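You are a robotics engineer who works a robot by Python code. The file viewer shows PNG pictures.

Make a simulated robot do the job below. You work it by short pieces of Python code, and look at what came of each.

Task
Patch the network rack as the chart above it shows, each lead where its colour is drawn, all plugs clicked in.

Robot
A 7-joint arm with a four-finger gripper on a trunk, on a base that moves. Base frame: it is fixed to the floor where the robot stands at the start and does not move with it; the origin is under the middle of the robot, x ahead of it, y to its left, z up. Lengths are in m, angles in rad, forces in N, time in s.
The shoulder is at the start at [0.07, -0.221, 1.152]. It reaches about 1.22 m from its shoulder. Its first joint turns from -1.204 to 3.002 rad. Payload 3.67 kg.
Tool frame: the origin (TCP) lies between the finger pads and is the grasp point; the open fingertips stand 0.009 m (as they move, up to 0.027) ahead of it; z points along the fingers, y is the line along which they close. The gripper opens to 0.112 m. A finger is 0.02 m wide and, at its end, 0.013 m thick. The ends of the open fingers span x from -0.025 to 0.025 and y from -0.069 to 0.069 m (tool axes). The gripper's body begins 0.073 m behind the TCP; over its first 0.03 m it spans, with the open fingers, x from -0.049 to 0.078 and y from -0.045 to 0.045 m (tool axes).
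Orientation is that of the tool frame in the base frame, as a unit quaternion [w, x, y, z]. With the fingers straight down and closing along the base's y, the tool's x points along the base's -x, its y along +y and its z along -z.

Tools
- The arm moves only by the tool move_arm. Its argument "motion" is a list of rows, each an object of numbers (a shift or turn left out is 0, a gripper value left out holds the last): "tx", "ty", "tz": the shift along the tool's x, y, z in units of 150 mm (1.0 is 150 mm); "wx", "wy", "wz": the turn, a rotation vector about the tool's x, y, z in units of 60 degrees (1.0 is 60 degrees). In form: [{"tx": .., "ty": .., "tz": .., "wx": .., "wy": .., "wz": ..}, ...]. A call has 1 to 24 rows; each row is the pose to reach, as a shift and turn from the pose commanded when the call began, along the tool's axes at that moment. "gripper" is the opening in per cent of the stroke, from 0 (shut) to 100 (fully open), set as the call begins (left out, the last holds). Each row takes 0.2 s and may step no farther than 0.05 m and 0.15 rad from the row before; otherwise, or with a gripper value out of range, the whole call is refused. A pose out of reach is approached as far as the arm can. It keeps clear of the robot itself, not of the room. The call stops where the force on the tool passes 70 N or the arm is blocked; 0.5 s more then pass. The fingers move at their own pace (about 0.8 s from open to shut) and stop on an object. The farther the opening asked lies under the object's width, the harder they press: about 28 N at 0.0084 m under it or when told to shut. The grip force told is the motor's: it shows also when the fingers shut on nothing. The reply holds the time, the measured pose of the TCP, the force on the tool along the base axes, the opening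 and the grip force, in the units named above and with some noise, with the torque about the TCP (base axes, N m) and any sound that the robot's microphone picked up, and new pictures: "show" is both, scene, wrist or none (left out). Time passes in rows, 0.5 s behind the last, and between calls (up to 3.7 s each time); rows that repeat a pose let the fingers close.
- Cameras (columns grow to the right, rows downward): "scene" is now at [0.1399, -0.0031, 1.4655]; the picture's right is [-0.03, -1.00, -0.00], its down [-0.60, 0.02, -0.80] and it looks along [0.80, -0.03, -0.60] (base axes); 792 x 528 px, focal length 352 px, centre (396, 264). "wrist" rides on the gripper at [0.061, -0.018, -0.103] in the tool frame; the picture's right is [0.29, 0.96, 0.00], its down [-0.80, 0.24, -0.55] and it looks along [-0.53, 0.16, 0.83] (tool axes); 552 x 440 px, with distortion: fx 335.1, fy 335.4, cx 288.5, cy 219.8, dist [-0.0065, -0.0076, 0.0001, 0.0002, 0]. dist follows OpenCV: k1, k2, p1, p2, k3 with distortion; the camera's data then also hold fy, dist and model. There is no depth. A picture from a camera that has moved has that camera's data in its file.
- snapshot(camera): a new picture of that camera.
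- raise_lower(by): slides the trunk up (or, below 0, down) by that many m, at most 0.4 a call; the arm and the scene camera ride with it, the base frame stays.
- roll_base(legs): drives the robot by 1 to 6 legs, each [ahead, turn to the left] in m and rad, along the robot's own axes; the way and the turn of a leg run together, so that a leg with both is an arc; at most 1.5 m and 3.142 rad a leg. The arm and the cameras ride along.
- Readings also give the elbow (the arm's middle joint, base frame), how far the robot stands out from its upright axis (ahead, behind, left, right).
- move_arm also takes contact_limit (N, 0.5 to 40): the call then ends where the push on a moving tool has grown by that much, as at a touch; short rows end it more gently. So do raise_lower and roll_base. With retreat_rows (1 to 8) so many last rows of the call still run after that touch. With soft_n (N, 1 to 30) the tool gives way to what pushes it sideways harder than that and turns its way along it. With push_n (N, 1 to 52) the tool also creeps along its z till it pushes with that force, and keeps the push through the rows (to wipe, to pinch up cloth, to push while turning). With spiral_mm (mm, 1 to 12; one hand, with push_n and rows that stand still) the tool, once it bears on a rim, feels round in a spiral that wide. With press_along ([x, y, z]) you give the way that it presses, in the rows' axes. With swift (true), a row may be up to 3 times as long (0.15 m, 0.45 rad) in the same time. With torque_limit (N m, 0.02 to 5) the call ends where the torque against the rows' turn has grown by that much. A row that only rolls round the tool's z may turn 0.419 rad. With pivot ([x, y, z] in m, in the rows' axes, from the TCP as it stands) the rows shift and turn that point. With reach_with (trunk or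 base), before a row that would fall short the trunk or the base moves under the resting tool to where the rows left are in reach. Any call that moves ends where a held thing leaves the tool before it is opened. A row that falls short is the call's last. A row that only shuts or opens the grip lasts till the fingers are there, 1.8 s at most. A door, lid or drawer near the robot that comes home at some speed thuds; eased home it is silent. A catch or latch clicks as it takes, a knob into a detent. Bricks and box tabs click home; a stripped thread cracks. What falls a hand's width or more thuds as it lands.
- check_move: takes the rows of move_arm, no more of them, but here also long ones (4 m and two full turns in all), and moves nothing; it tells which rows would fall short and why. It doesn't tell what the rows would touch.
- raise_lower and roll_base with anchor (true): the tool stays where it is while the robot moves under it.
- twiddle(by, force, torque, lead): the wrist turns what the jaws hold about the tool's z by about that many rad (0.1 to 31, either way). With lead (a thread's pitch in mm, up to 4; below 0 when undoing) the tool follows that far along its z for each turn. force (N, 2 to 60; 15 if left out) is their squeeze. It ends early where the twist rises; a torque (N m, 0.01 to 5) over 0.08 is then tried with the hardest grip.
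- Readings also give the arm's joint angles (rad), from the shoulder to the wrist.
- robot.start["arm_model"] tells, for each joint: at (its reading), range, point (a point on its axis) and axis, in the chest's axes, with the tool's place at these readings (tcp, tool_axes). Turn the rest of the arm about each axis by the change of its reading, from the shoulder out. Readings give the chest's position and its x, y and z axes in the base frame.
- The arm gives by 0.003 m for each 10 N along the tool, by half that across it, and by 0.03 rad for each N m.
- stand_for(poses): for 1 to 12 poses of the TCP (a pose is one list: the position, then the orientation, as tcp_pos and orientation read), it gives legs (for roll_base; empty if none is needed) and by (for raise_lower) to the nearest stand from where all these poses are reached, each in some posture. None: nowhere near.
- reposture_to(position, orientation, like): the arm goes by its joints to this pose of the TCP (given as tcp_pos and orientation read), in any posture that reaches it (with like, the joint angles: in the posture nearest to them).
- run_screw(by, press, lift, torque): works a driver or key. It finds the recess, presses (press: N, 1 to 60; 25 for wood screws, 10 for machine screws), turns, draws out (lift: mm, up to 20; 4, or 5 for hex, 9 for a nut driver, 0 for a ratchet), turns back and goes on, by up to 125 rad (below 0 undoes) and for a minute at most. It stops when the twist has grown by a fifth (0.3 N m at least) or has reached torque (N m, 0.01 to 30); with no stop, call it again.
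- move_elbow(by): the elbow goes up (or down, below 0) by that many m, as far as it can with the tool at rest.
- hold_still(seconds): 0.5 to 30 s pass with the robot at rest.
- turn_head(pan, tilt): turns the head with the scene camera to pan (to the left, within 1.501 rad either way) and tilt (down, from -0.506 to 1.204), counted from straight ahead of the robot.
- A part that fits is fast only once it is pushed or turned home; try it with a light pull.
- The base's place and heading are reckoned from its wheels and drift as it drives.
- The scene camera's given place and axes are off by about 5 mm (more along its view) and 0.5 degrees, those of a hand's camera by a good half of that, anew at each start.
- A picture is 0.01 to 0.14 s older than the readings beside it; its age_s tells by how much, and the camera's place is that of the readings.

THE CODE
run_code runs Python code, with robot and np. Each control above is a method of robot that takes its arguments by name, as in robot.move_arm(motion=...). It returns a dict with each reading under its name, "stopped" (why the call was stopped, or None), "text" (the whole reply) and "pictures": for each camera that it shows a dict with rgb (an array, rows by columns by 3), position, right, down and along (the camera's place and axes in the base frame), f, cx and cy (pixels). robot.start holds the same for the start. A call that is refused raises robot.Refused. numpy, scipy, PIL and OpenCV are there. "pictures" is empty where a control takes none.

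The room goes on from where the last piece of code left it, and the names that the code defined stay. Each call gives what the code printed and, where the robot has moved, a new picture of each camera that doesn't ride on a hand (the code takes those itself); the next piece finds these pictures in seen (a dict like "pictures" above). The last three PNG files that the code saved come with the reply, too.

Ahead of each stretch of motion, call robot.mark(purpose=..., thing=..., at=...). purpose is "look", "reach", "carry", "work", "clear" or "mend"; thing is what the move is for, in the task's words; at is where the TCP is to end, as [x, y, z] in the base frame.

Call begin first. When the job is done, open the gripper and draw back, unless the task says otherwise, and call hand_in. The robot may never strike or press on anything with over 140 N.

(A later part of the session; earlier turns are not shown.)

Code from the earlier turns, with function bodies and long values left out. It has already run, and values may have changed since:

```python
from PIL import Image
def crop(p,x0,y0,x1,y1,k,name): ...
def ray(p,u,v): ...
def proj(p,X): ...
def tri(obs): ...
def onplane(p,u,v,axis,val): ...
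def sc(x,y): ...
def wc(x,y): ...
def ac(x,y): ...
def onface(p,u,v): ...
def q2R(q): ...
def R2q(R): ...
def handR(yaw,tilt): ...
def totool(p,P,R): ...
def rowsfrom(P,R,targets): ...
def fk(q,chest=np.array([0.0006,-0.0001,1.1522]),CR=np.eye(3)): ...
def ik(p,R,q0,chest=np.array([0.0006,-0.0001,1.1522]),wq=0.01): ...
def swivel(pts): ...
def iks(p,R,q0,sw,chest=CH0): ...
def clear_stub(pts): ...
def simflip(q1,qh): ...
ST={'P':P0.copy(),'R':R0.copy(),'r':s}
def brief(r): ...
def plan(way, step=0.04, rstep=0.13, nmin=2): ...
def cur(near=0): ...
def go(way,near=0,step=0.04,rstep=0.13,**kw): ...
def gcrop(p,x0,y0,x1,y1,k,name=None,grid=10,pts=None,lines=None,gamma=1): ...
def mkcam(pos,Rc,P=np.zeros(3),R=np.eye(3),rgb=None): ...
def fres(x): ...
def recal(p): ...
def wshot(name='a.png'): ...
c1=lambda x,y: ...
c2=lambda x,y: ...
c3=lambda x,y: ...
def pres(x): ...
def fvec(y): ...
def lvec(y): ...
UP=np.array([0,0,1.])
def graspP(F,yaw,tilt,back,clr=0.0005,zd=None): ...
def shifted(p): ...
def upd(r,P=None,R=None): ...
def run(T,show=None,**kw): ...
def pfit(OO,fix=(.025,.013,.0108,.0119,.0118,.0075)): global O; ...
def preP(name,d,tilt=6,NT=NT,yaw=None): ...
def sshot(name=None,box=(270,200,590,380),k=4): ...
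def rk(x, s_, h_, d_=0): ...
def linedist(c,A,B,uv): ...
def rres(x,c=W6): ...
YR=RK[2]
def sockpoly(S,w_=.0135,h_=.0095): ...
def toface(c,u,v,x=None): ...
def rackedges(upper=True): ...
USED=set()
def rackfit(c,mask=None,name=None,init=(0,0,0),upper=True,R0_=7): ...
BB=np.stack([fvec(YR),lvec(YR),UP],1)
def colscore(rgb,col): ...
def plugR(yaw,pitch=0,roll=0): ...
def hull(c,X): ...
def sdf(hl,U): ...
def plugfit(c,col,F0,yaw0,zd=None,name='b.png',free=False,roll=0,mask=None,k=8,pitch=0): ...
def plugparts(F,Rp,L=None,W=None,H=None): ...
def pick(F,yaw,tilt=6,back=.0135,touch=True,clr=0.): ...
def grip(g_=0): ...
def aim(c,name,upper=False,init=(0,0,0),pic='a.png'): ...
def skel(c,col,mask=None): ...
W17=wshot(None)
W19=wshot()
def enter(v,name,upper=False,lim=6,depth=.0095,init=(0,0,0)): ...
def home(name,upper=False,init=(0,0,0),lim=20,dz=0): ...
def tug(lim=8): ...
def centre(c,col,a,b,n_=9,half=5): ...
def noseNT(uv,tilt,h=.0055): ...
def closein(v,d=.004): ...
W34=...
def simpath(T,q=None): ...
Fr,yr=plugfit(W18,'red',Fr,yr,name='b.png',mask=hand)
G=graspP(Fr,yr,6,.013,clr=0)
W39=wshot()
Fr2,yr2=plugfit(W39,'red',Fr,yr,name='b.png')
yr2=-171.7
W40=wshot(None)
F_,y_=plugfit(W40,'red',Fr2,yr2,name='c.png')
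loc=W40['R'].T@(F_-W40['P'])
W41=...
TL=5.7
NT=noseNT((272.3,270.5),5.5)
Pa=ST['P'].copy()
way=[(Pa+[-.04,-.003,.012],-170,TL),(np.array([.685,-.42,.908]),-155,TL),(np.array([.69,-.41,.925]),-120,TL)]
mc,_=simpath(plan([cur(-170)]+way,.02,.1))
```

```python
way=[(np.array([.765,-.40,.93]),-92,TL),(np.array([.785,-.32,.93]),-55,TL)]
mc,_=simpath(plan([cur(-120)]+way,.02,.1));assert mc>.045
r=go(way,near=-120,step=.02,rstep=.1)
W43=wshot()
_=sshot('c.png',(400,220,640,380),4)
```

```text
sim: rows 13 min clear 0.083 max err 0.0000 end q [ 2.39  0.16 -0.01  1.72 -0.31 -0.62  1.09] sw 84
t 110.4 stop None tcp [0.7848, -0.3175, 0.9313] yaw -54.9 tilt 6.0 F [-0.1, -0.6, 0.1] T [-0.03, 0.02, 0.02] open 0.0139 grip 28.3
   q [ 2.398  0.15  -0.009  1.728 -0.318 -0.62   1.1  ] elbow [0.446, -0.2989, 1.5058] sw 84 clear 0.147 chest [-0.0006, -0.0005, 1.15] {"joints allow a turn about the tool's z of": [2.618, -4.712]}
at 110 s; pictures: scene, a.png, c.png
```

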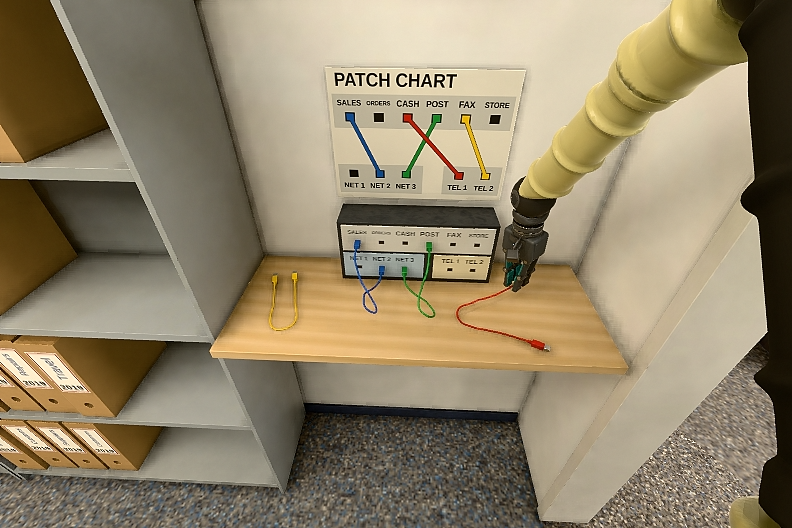

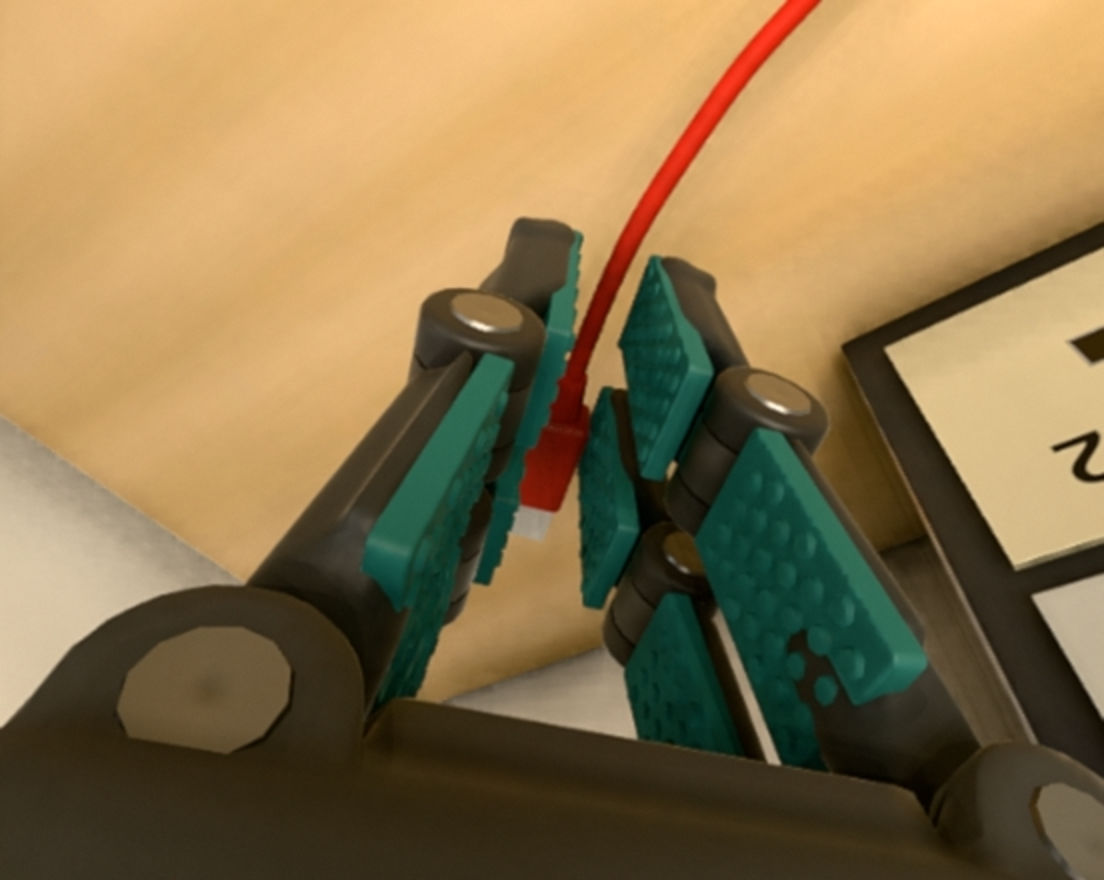

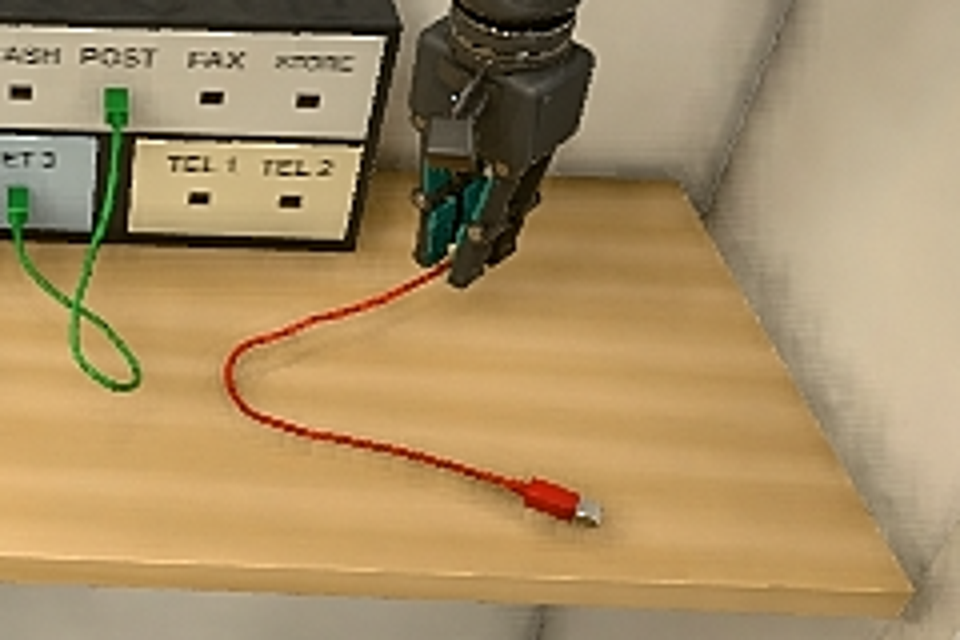

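```python
NT[1]=.0005
Pp=preP('TEL1',.007,TL,NT=NT)
way=[(np.array([.772,-.255,.928]),-17,TL),(Pp+BB@[-.026,-.008,.002],-4,TL),(Pp+BB@[-.008,0,0],YR,TL),(Pp,YR,TL)]
mc,_=simpath(plan([cur(-50)]+way,.02,.1));assert mc>.045
r=go(way,near=-50,step=.02,rstep=.1)
ini=(-.001,.0015,0)
W44=wshot(None);v=aim(W44,'TEL1',upper=True,init=ini)
Image.fromarray(np.concatenate([gcrop(c_,240,215,305,300,9,None,10,gamma=.6) for c_ in (W41,W44)],1)).save('b.png')
_=sshot('c.png',(380,200,620,380),4)
```

```text
sim: rows 14 min clear 0.130 max err 0.0000 end q [ 2.33  0.16  0.27  1.71 -0.56 -0.63  0.6 ] sw 73
t 113.7 stop None tcp [0.8016, -0.1665, 0.917] yaw -4.8 tilt 5.8 F [0.1, 0.5, -0.2] T [-0.04, 0.01, 0.03] open 0.0139 grip 27.4
   q [ 2.33   0.171  0.276  1.712 -0.572 -0.625  0.604] elbow [0.4671, -0.2991, 1.4814] sw 72 clear 0.160 chest [0.0, 0.0003, 1.1517] {"joints allow a turn about the tool's z of": [2.793, -4.014]}
rack shift (in,left,up) mm [ 1.81  1.69 -2.76] sd [0.22 0.1  0.22] rot deg [-0.06  0.04  0.13] n 100 rms 0.15
 socket - nose (in,left,up) mm [10.03  2.41 -2.6 ]
at 114 s; pictures: scene, a.png, b.png, c.png
```

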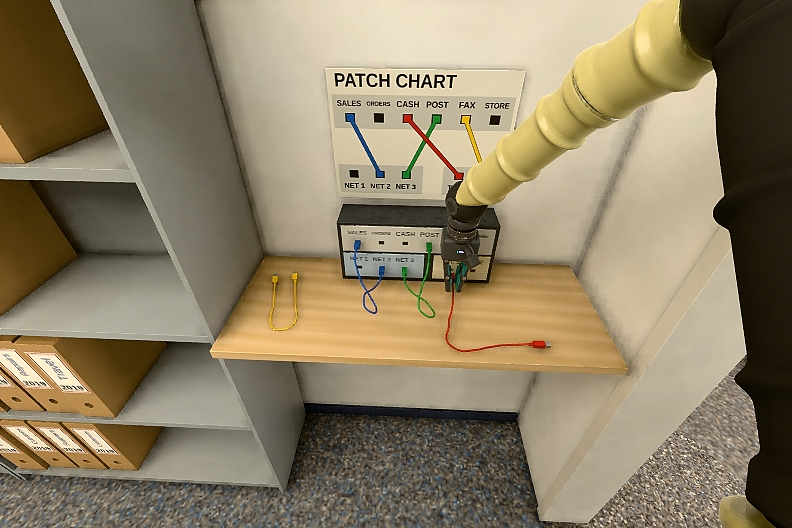

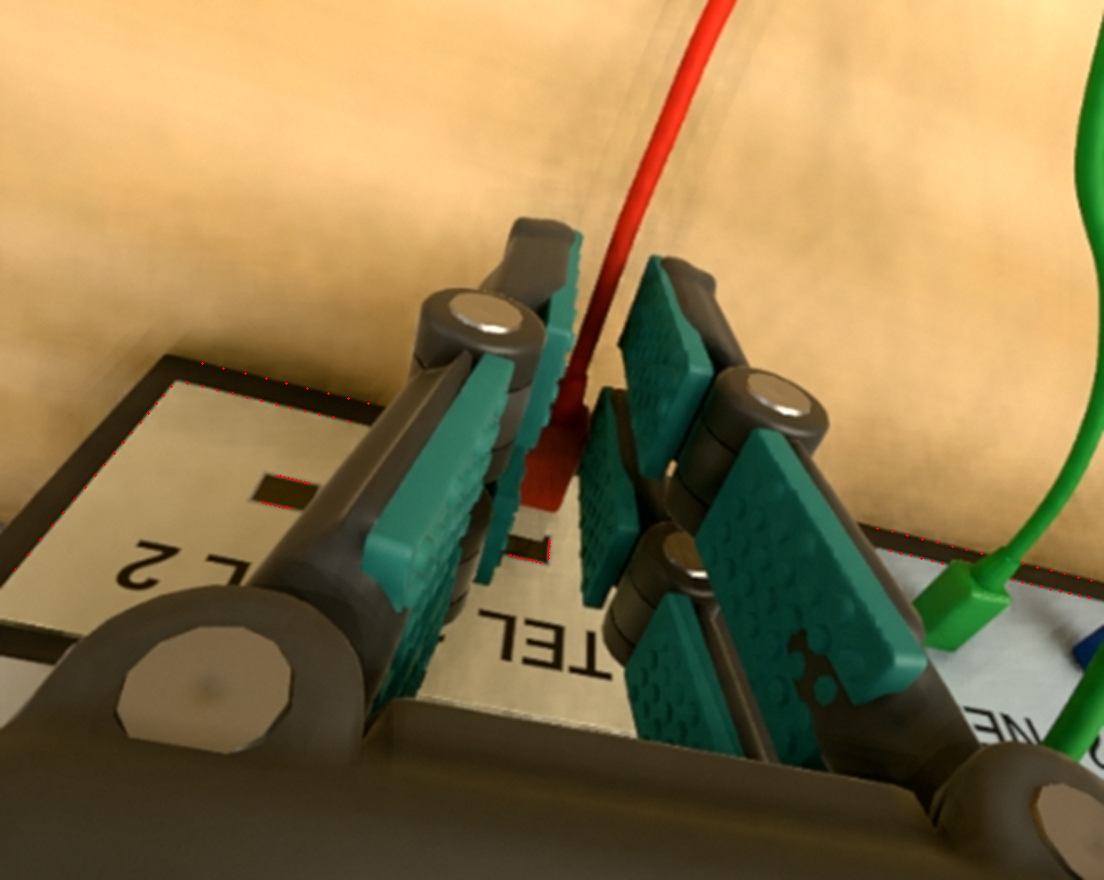

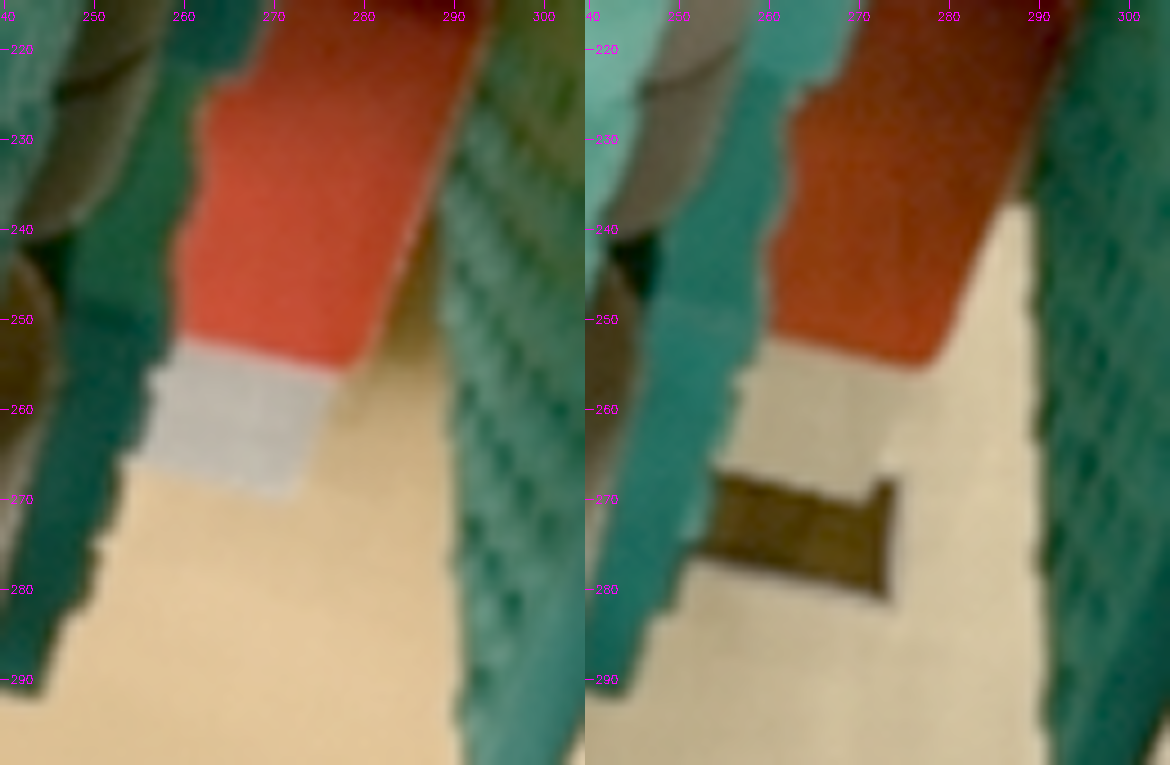

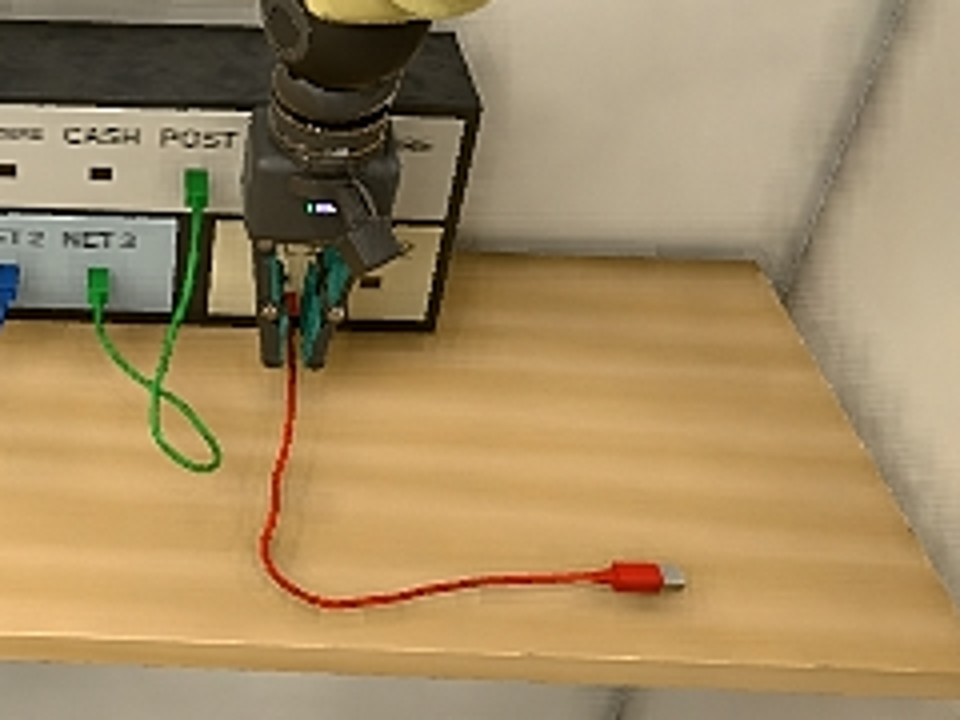

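```python
NT=noseNT((271.6,270.7),5.5);print(NT)
BIAS=np.array([0,.0002,0])
def insert(name,c,ini,upper=True):
    v=aim(c,name,upper=upper,init=ini,pic=None)+BIAS;ims=[]
    if v[0]>.008 or max(abs(v[1]),abs(v[2]))>.0016:
        closein(v,.0035);c=wshot(None);v=aim(c,name,upper=upper,init=ini)+BIAS;ims.append(c)
    ok=False
    if max(abs(v[1]),abs(v[2]))<.0022:
        v1,c,r=enter(v,name,upper=upper,init=ini,lim=7);ims.append(c)
        if v1[0]<-.003:
            v2,c,r=home(name,upper=upper,init=ini);ims.append(c)
            if r.get('heard')=='snap':
                r=tug();ims.append(wshot(None));ok=bool(r['stopped'])
    Image.fromarray(np.concatenate([gcrop(c_,240,215,295,290,7,None,10,gamma=.6) for c_ in ims],1)).save('b.png')
    return ok
robot.mark(purpose='work',thing='red lead into TEL 1',at=(ST['P']+BB@[v[0]+.011,v[1],v[2]]).tolist())
print(insert('TEL1',W44,(.001,.0016,-.002)))
```

```text
[-0.0503  0.0005  0.0287]
rack shift (in,left,up) mm [ 1.82  1.69 -2.77] sd [0.22 0.1  0.22] rot deg [-0.06  0.04  0.13] n 100 rms 0.14
 socket - nose (in,left,up) mm [ 9.79  2.45 -2.61]
t 114.7 stop None tcp [0.8073, -0.1638, 0.916] yaw -4.8 tilt 5.8 F [0.2, -1.3, 0.4] T [0.0, -0.02, -0.03] open 0.0139 grip 28.3
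   q [ 2.32   0.166  0.279  1.696 -0.569 -0.63   0.602] elbow [0.4731, -0.2986, 1.4788] sw 72 clear 0.161 chest [0.0002, 0.0001, 1.1517] {"joints allow a turn about the tool's z of": [2.793, -4.014]}
rack shift (in,left,up) mm [0.08 1.7  0.57] sd [0.29 0.1  0.29] rot deg [-0.04 -0.01  0.05] n 98 rms 0.21
 socket - nose (in,left,up) mm [ 2.6  -0.72  1.74]
t 116.9 stop stopped in row 8: the force on the tool changed by as much as was asked; the commanded pose now lies on the row's line, as far along as the tool got tcp [0.8156, -0.165, 0.916] yaw -4.8 tilt 5.9 F [-0.5, 0.5, 0.4] T [0.01, -0.02, 0.02] open 0.0139 grip 27.5
   q [ 2.309  0.168  0.281  1.672 -0.564 -0.642  0.59 ] elbow [0.4718, -0.2974, 1.4724] sw 72 clear 0.159 chest [0.0002, 0.0002, 1.1517] {"joints allow a turn about the tool's z of": [2.793, -4.014], 'stopped in row 8': "the force on the tool changed by as much as was asked; the commanded pose now lies on the row's line, as far along as the tool got"}
rack shift (in,left,up) mm [ 3.28 -0.21 -4.19] sd [0.55 0.21 0.59] rot deg [-0.    0.1   0.12] n 107 rms 0.29
 socket - nose (in,left,up) mm [-2.61 -2.21 -3.13]
False
at 117 s; pictures: scene, a.png, b.png
```

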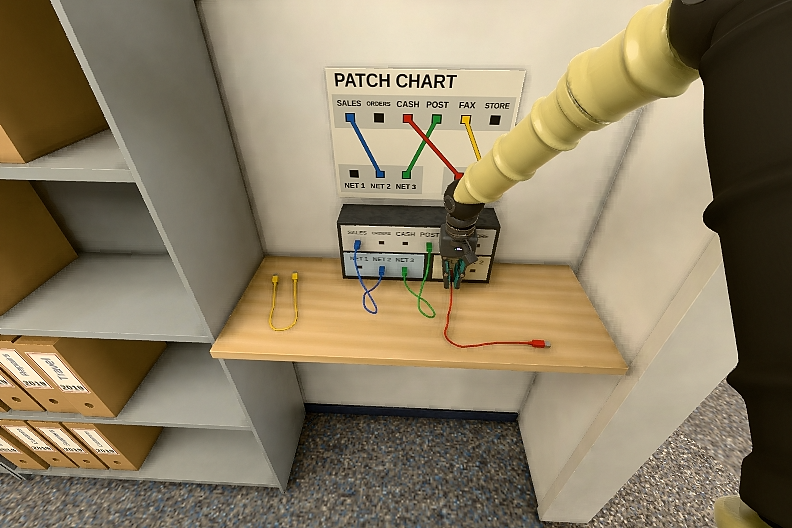

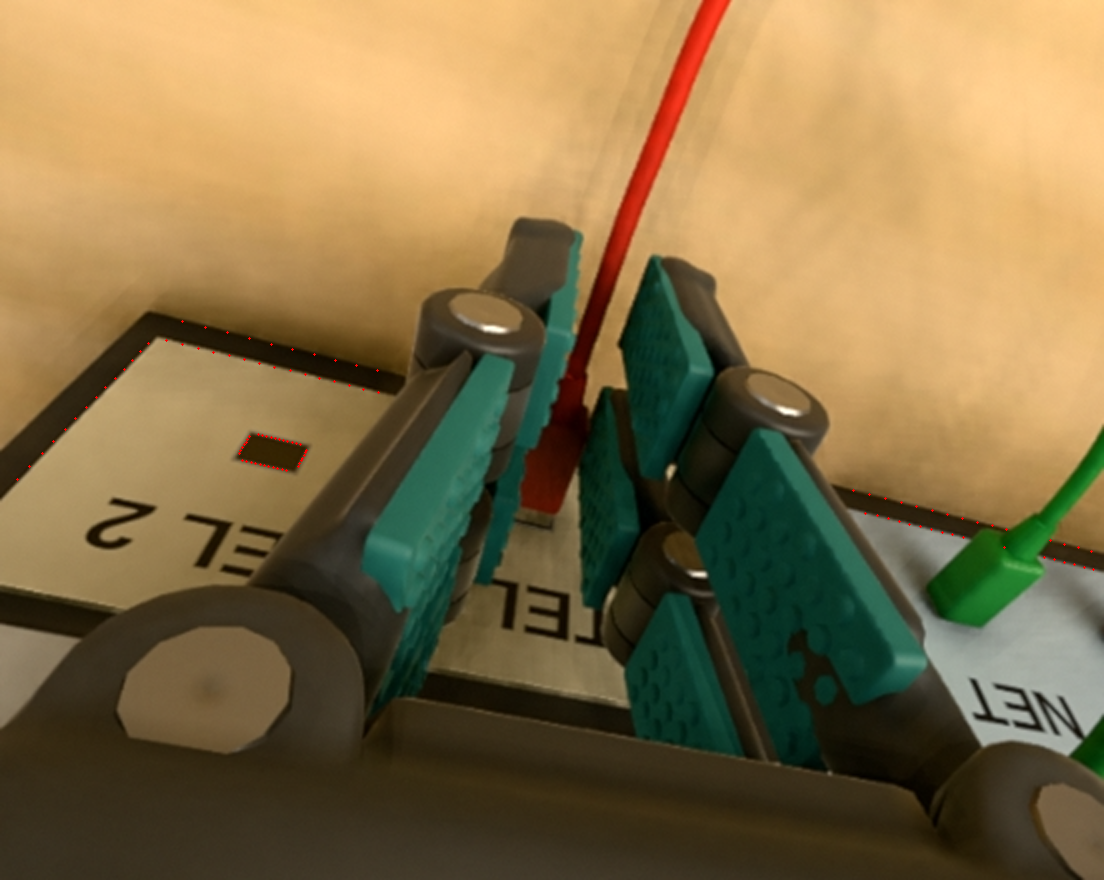

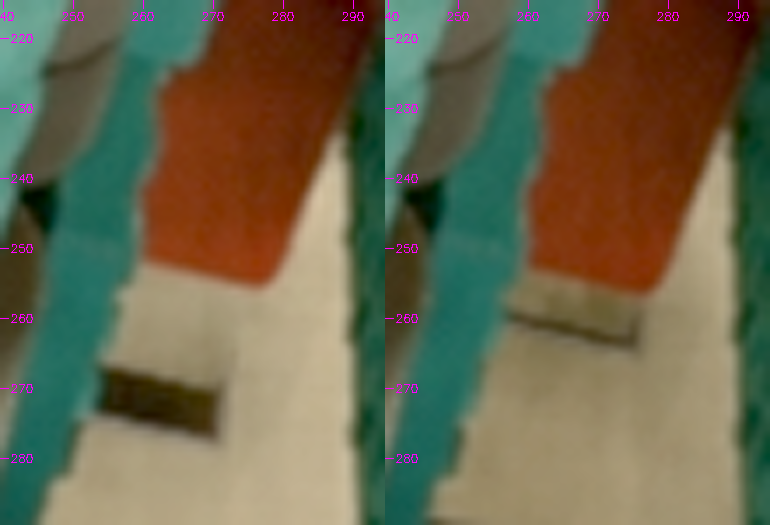

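```python
v2,c,r=home('TEL1',upper=True,init=(0,.0015,0));ims=[c]
if r.get('heard')=='snap':
    r=tug();ims.append(wshot(None))
Image.fromarray(np.concatenate([gcrop(c_,240,215,295,290,7,None,10,gamma=.6) for c_ in ims],1)).save('b.png')
Sb=sshot();gcrop(Sb,435,320,565,370,9,'c.png',10)
print(onplane(Sb,539,343.7,2,.862),onplane(Sb,551,343.5,2,.862),onplane(Sb,505,344,2,.859))
```

```text
t 119.3 stop stopped in row 10: the force on the tool changed by as much as was asked; the commanded pose now lies on the row's line, as far along as the tool got tcp [0.8222, -0.165, 0.9165] yaw -4.9 tilt 5.9 F [1.5, 1.6, -1.9] T [0.04, 0.03, 0.05] open 0.0139 grip 27.5
   q [ 2.3    0.168  0.284  1.655 -0.559 -0.649  0.581] elbow [0.478, -0.2975, 1.4694] sw 72 clear 0.158 chest [-0.0002, 0.0002, 1.1517] {"joints allow a turn about the tool's z of": [2.793, -4.014], 'heard': 'snap', 'stopped in row 10': "the force on the tool changed by as much as was asked; the commanded pose now lies on the row's line, as far along as the tool got"}
rack shift (in,left,up) mm [ 4.03  0.34 -4.35] sd [0.46 0.19 0.53] rot deg [0.   0.08 0.06] n 108 rms 0.26
 socket - nose (in,left,up) mm [-8.43 -2.29 -3.79]
t 120.0 stop stopped in row 1: the force on the tool changed by as much as was asked; the commanded pose now lies on the row's line, as far along as the tool got tcp [0.8223, -0.165, 0.9166] yaw -4.7 tilt 5.7 F [-1.0, 1.3, 0.8] T [0.0, -0.03, 0.04] open 0.0139 grip 28.0
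   q [ 2.3    0.169  0.284  1.653 -0.559 -0.654  0.578] elbow [0.4754, -0.2993, 1.4678] sw 72 clear 0.158 chest [0.0, 0.0003, 1.1517] {"joints allow a turn about the tool's z of": [2.793, -4.014], 'stopped in row 1': "the force on the tool changed by as much as was asked; the commanded pose now lies on the row's line, as far along as the tool got"}
tug moved [0.1 0.  0.1] held
[ 0.6378 -0.3331  0.862 ] [ 0.6375 -0.3596  0.862 ] [ 0.642  -0.2597  0.859 ]
at 120 s; pictures: scene, a.png, b.png, c.png
```

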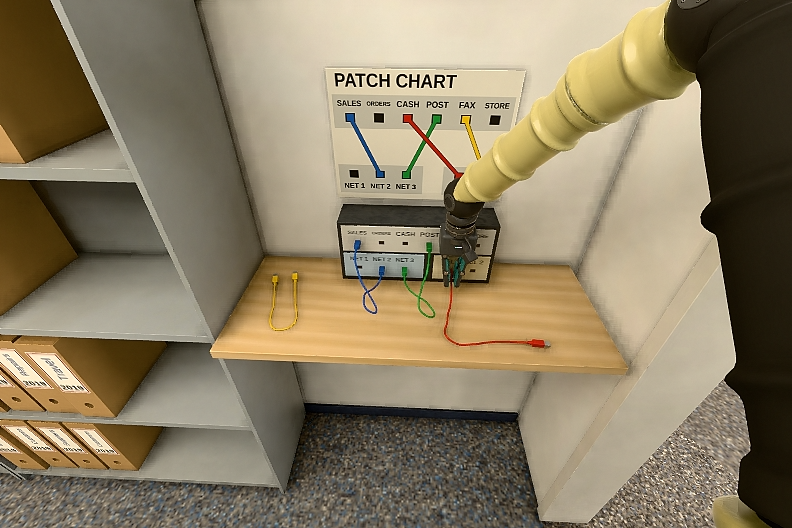

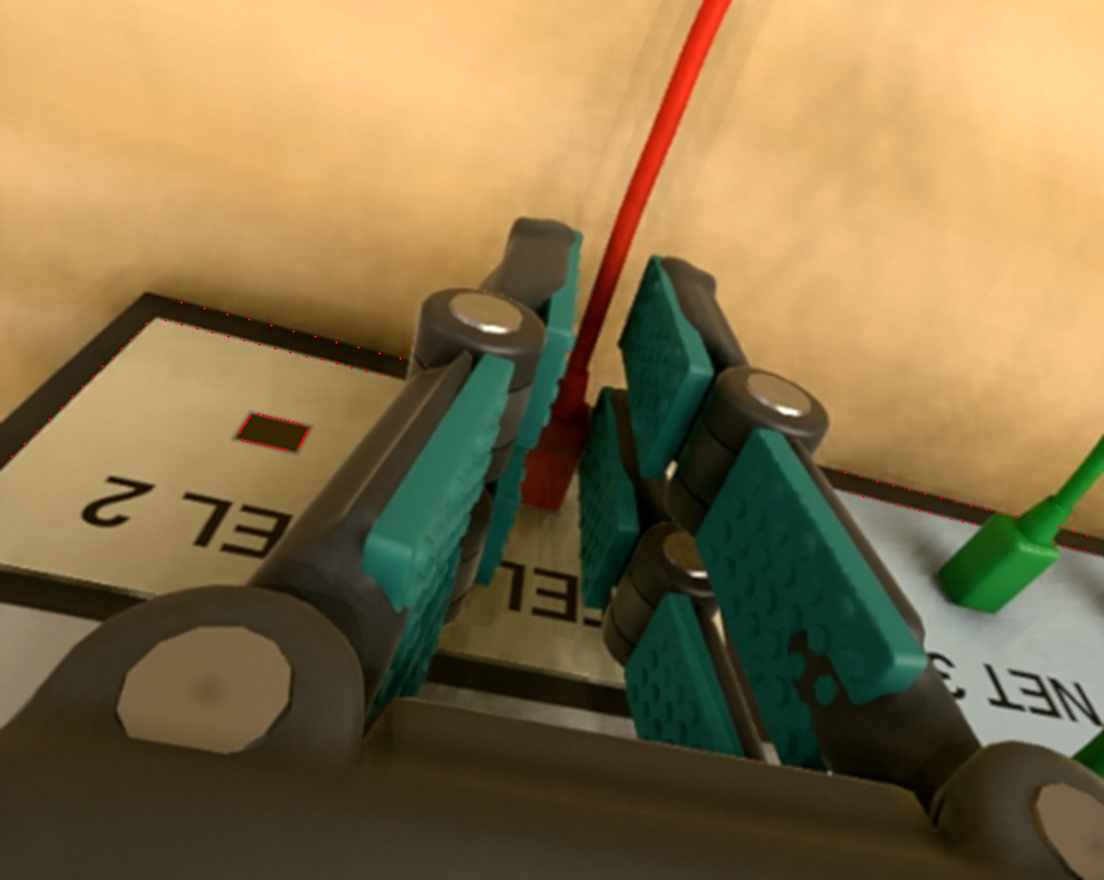

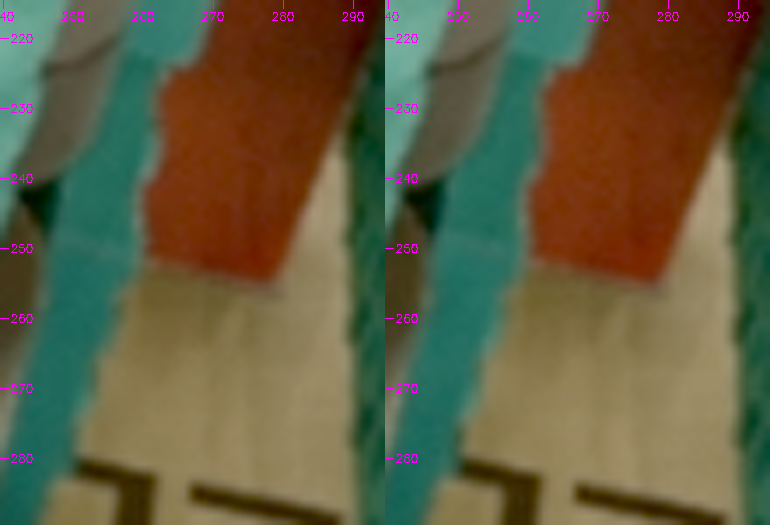

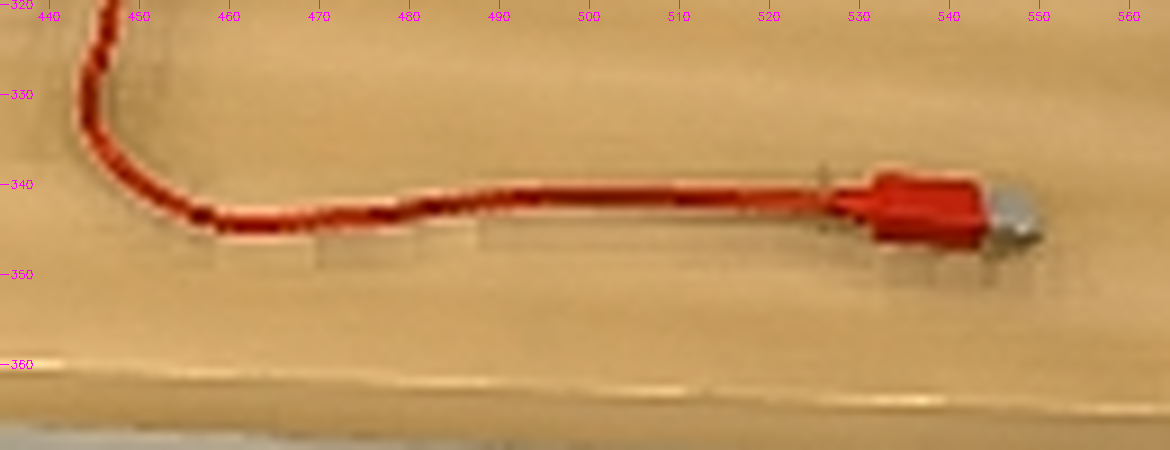

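```python
USED.add('TEL1')
Fr=np.array([.6374,-.3456,.8555]);yr=-92
G=graspP(Fr,yr,2,.005,clr=0);print(G)
Pa=ST['P'].copy()
way=[(Pa+BB@[-.014,-.001,.026],YR,6),(np.array([.73,-.23,.962]),-42,4),(G+[0.008,0.008,.06],yr+7,2),(G+[0,0,.028],yr,2)]
mc,q=simpath(plan([cur(0)]+way,.028,.13));assert mc>.045
robot.mark(purpose='clear',thing='red lead',at=(Pa+BB@[-.014,0,.026]).tolist())
r=grip(26)
robot.mark(purpose='reach',thing='red lead, second plug',at=G.tolist())
r=go(way,step=.028,rstep=.13)
W45=wshot()
def colscore(rgb,col):
    a=rgb.astype(float)+4;R_,G_,B_=a[...,0],a[...,1],a[...,2];S_=a.sum(2)
    if col=='blue': v=((B_-R_)/S_+.03)/.12; v=np.minimum(v,((B_-G_)/S_+.0)/.05)
    if col=='green': v=np.minimum(((G_-R_)/S_+.01)/.05,((G_-B_)/S_-.06)/.03)
    if col=='red': v=((R_-G_)/S_-.35)/.1
    if col=='yellow': v=np.minimum((.135-B_/S_)/.04,(.3-(R_-G_)/S_)/.05)
    return np.clip(v+.5,0,1)
Fr2,yr2=plugfit(W45,'red',Fr,yr,name='b.png')
```

```text
[ 0.6385 -0.3147  0.8779]
sim: rows 15 min clear 0.160 max err 0.0000 end q [ 2.5   0.07 -0.13  2.07 -0.04 -0.43  1.49] sw 91
t 120.6 stop None tcp [0.8224, -0.1655, 0.9162] yaw -4.6 tilt 5.8 F [-0.9, 0.4, -0.1] T [-0.02, 0.01, 0.0] open 0.0293 grip 0.2
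   q [ 2.3    0.169  0.283  1.655 -0.559 -0.651  0.579] elbow [0.4752, -0.3004, 1.4669] sw 72 clear 0.158 chest [0.0002, 0.0001, 1.1517] {'mean force': [-0.37, 0.51, 0.25], "joints allow a turn about the tool's z of": [2.793, -4.014]}
t 124.1 stop None tcp [0.6364, -0.3146, 0.906] yaw -92.3 tilt 2.3 F [0.1, 0.6, -0.7] T [0.0, 0.03, 0.0] open 0.0293 grip 0.0
   q [ 2.508  0.066 -0.129  2.072 -0.037 -0.431  1.501] elbow [0.4072, -0.2588, 1.5486] sw 91 clear 0.163 chest [0.0001, 0.0001, 1.1517] {"joints allow a turn about the tool's z of": [1.92, -5.411]}
red front [ 0.638  -0.3472  0.8555] yaw -97.8 rms 0.096
at 124 s; pictures: scene, a.png, b.png
```

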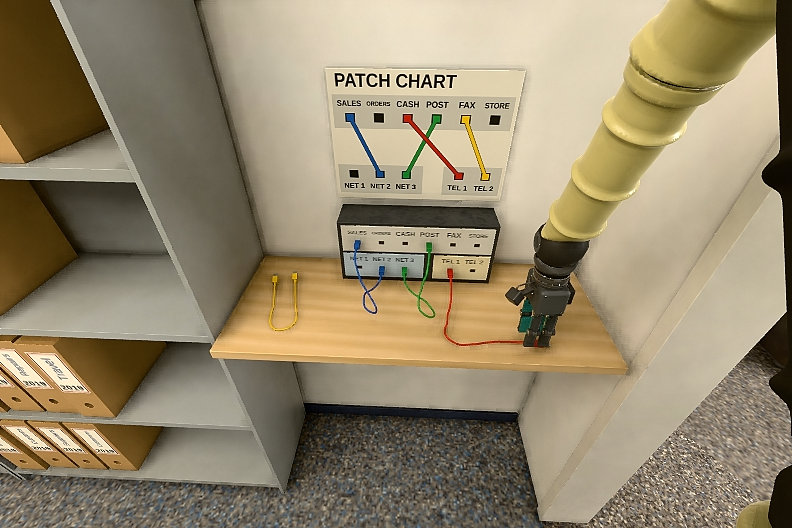

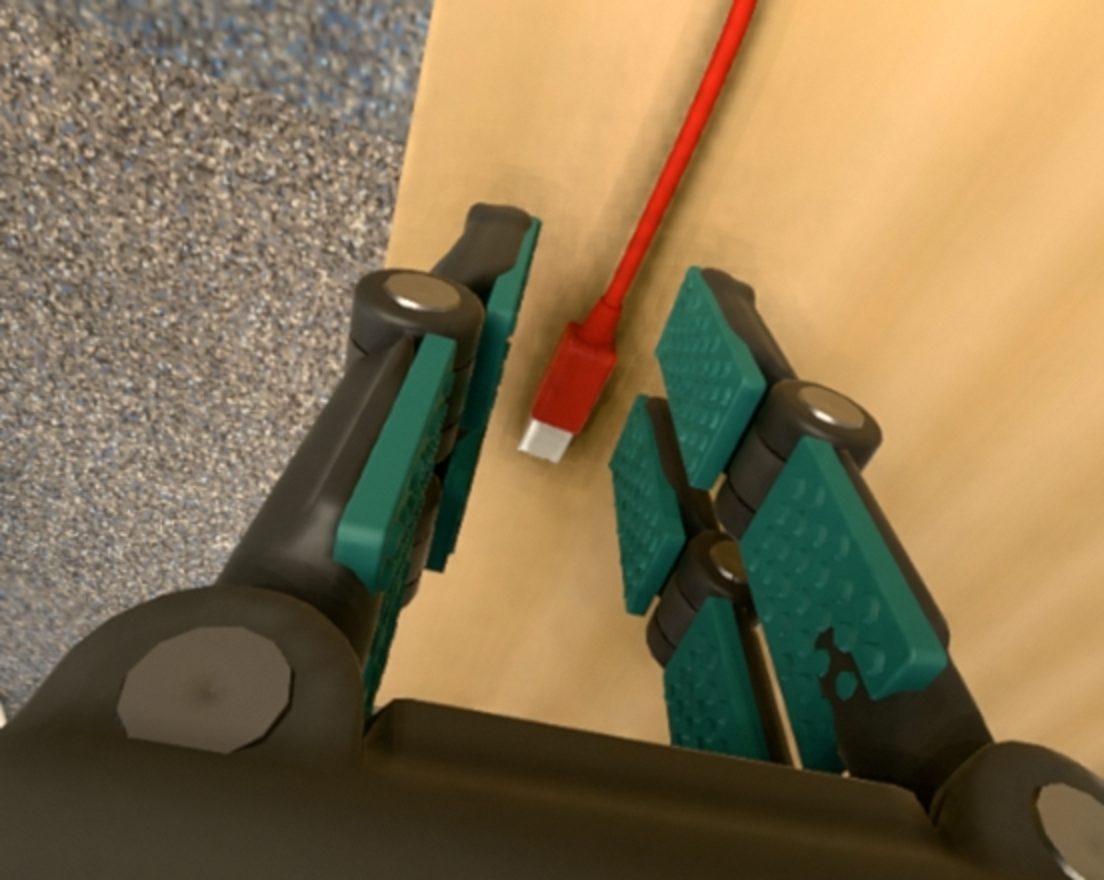

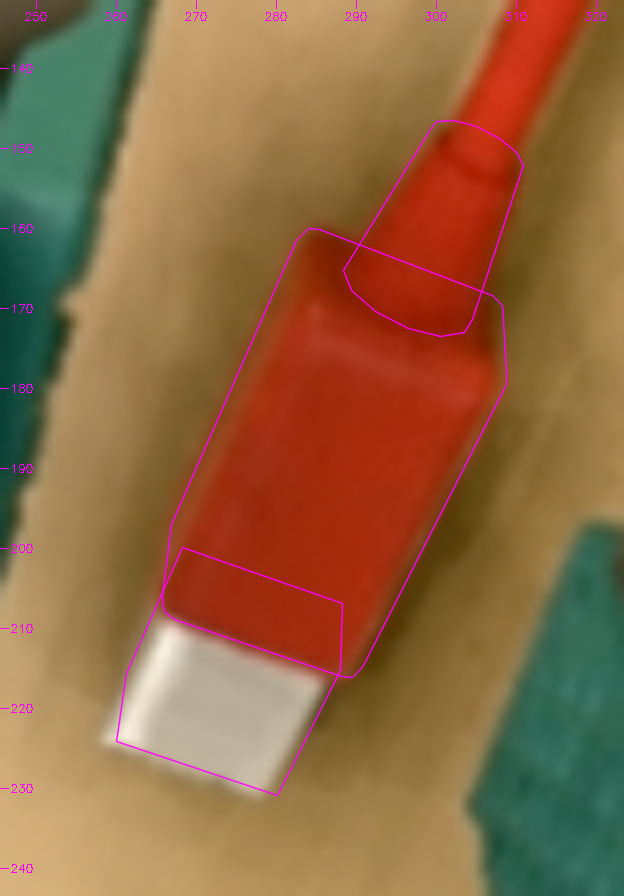

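```python
yr2=-98.7
r=pick(Fr2+[-.0002,0,0],yr2,tilt=2,back=.0055)
W46=wshot(None);F_,y_=plugfit(W46,'red',Fr2,yr2,name='c.png')
loc=W46['R'].T@(F_-W46['P']);print('body front in tool',loc)
if abs(loc[0]+.0308)<.0028 and abs(loc[1])<.004:
    r=run([(ST['P']-UP*.0005,ST['R'])],gripper=0);W47=wshot()
    Image.fromarray(np.concatenate([gcrop(c_,240,185,305,275,9,None,10,gamma=.6) for c_ in (W34,W47)],1)).save('b.png')
```

```text
t 126.5 stop stopped in row 8: the force on the tool changed by as much as was asked; the commanded pose now lies on the row's line, as far along as the tool got tcp [0.6431, -0.3148, 0.879] yaw -98.3 tilt 2.0 F [-0.3, 0.7, 1.0] T [0.06, -0.01, 0.02] open 0.0289 grip 0.1
   q [ 2.449  0.058 -0.138  2.047  0.017 -0.403  1.557] elbow [0.4309, -0.2578, 1.5272] sw 93 clear 0.161 chest [0.0, 0.0002, 1.1516] {"joints allow a turn about the tool's z of": [2.094, -5.585], 'stopped in row 8': "the force on the tool changed by as much as was asked; the commanded pose now lies on the row's line, as far along as the tool got"}
G [ 0.6426 -0.3161  0.8779] off [0.5 1.3 1.1]
red front [ 0.6389 -0.3467  0.8555] yaw -98.1 rms 0.136
body front in tool [-0.0313  0.0006  0.0246]
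t 127.2 stop None tcp [0.6435, -0.3145, 0.8786] yaw -98.8 tilt 2.1 F [-0.4, -0.7, 0.5] T [-0.02, 0.02, 0.02] open 0.014 grip 28.2
   q [ 2.447  0.056 -0.138  2.047  0.023 -0.403  1.562] elbow [0.4296, -0.2561, 1.527] sw 93 clear 0.161 chest [0.0, 0.0002, 1.1516] {"joints allow a turn about the tool's z of": [2.094, -5.585]}
at 127 s; pictures: scene, c.png, a.png, b.png
```

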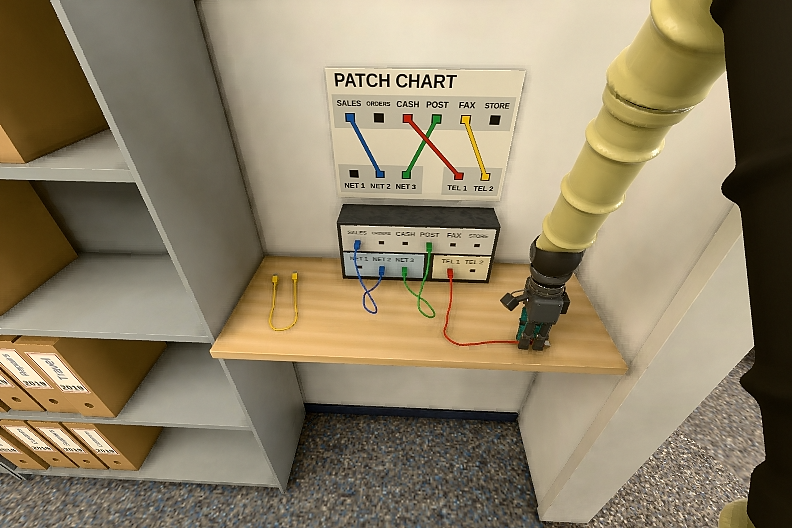

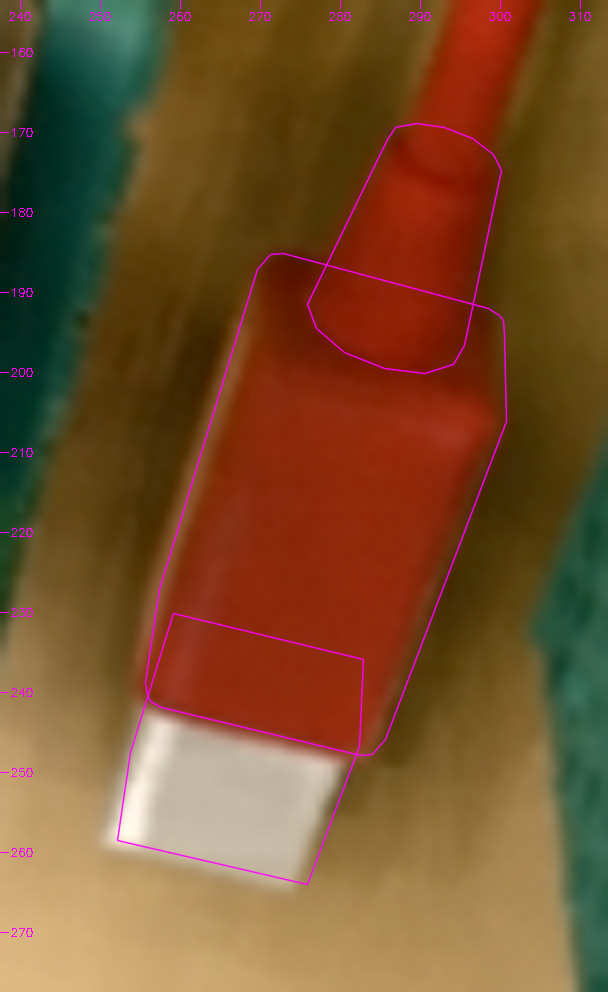

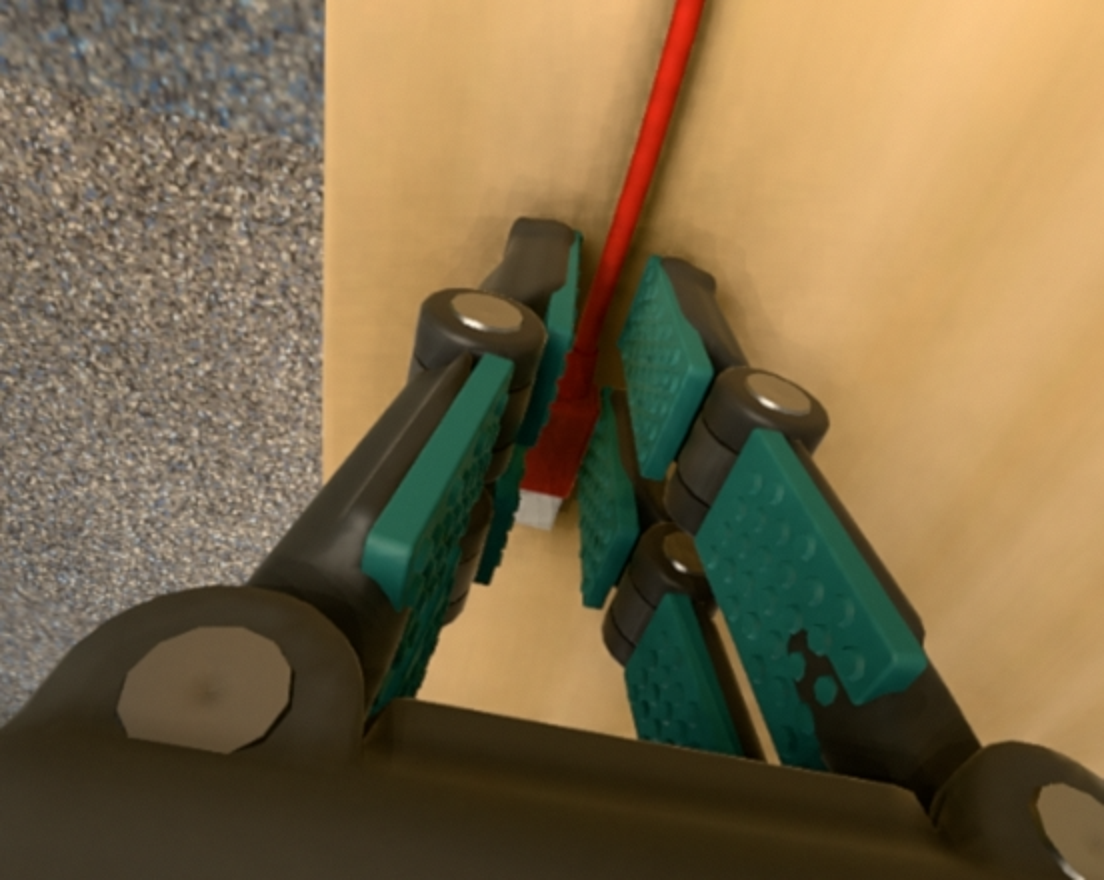

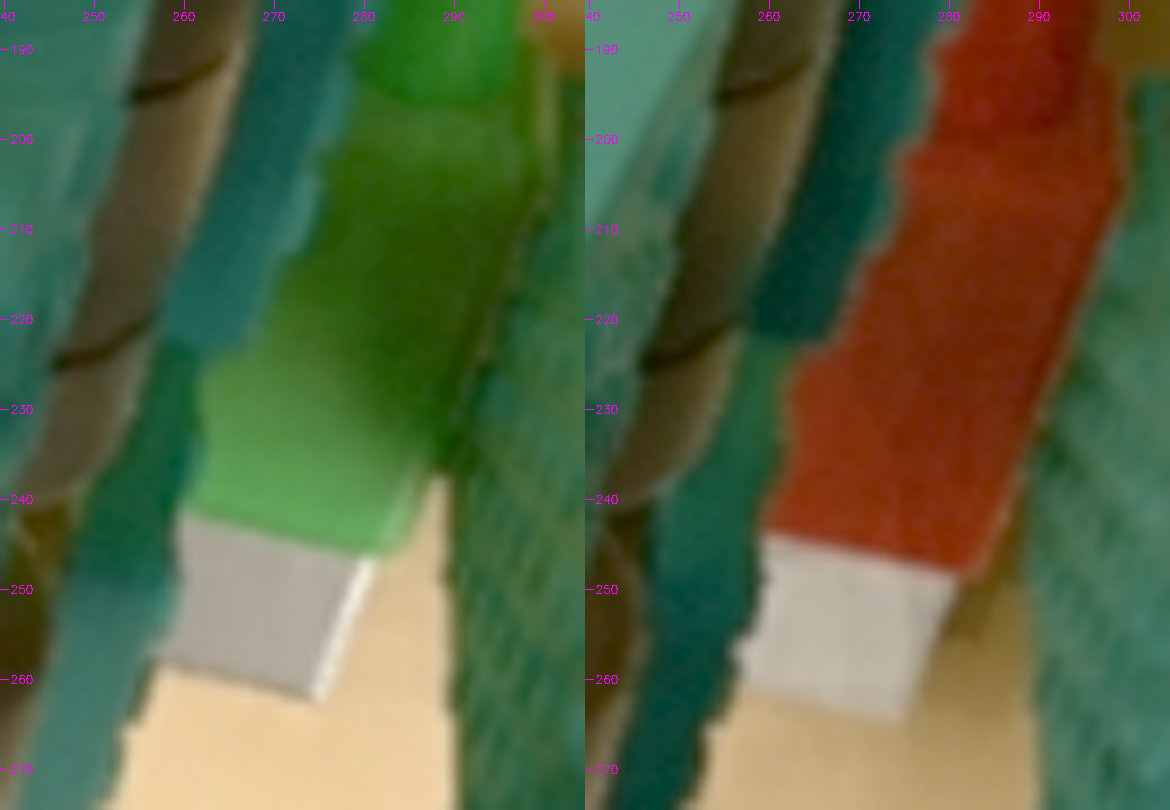

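```python
TL=2.1;NT=noseNT((275.2,265.3),TL);print(NT)
Pp=preP('CASH',.005,TL,NT=NT);Pa=ST['P'].copy()
way=[(Pa+[.004,.006,.035],-94,TL),(np.array([.665,-.265,.975]),-70,TL),(np.array([.705,-.165,1.035]),-36,TL),(np.array([.765,-.065,1.035]),-10,TL),(Pp+BB@[-.02,0,.003],YR,TL),(Pp,YR,TL)]
mc,_=simpath(plan([cur(-100)]+way,.024,.11));assert mc>.05
robot.mark(purpose='carry',thing='red lead',at=preP('CASH',-.011,TL,NT=NT).tolist())
r=go(way,near=-100,step=.024,rstep=.11)
ini=(-.0014,.0016,0)
W48=wshot(None);v=aim(W48,'CASH',upper=True,init=ini)
Image.fromarray(np.concatenate([gcrop(c_,240,215,305,300,9,None,10,gamma=.6) for c_ in (W47,W48)],1)).save('b.png')
_=sshot('c.png',(320,200,520,370),5)
```

```text
[-0.0425  0.0003  0.024 ]
sim: rows 20 min clear 0.162 max err 0.0000 end q [ 2.35  0.04  0.4   1.54 -0.43 -0.86  0.62] sw 72
t 131.8 stop None tcp [0.8229, -0.0452, 0.9957] yaw -4.8 tilt 2.4 F [0.2, 0.4, -0.3] T [0.01, -0.01, -0.02] open 0.014 grip 27.8
   q [ 2.349  0.044  0.403  1.55  -0.435 -0.855  0.628] elbow [0.4626, -0.2287, 1.4921] sw 72 clear 0.227 chest [-0.0001, -0.0008, 1.1505] {"joints allow a turn about the tool's z of": [1.745, -4.014]}
rack shift (in,left,up) mm [-0.71  1.24  0.16] sd [0.14 0.12 0.17] rot deg [-0.04  0.13  0.22] n 170 rms 0.43
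 socket - nose (in,left,up) mm [ 5.98 -0.39  0.33]
at 132 s; pictures: scene, a.png, b.png, c.png
```

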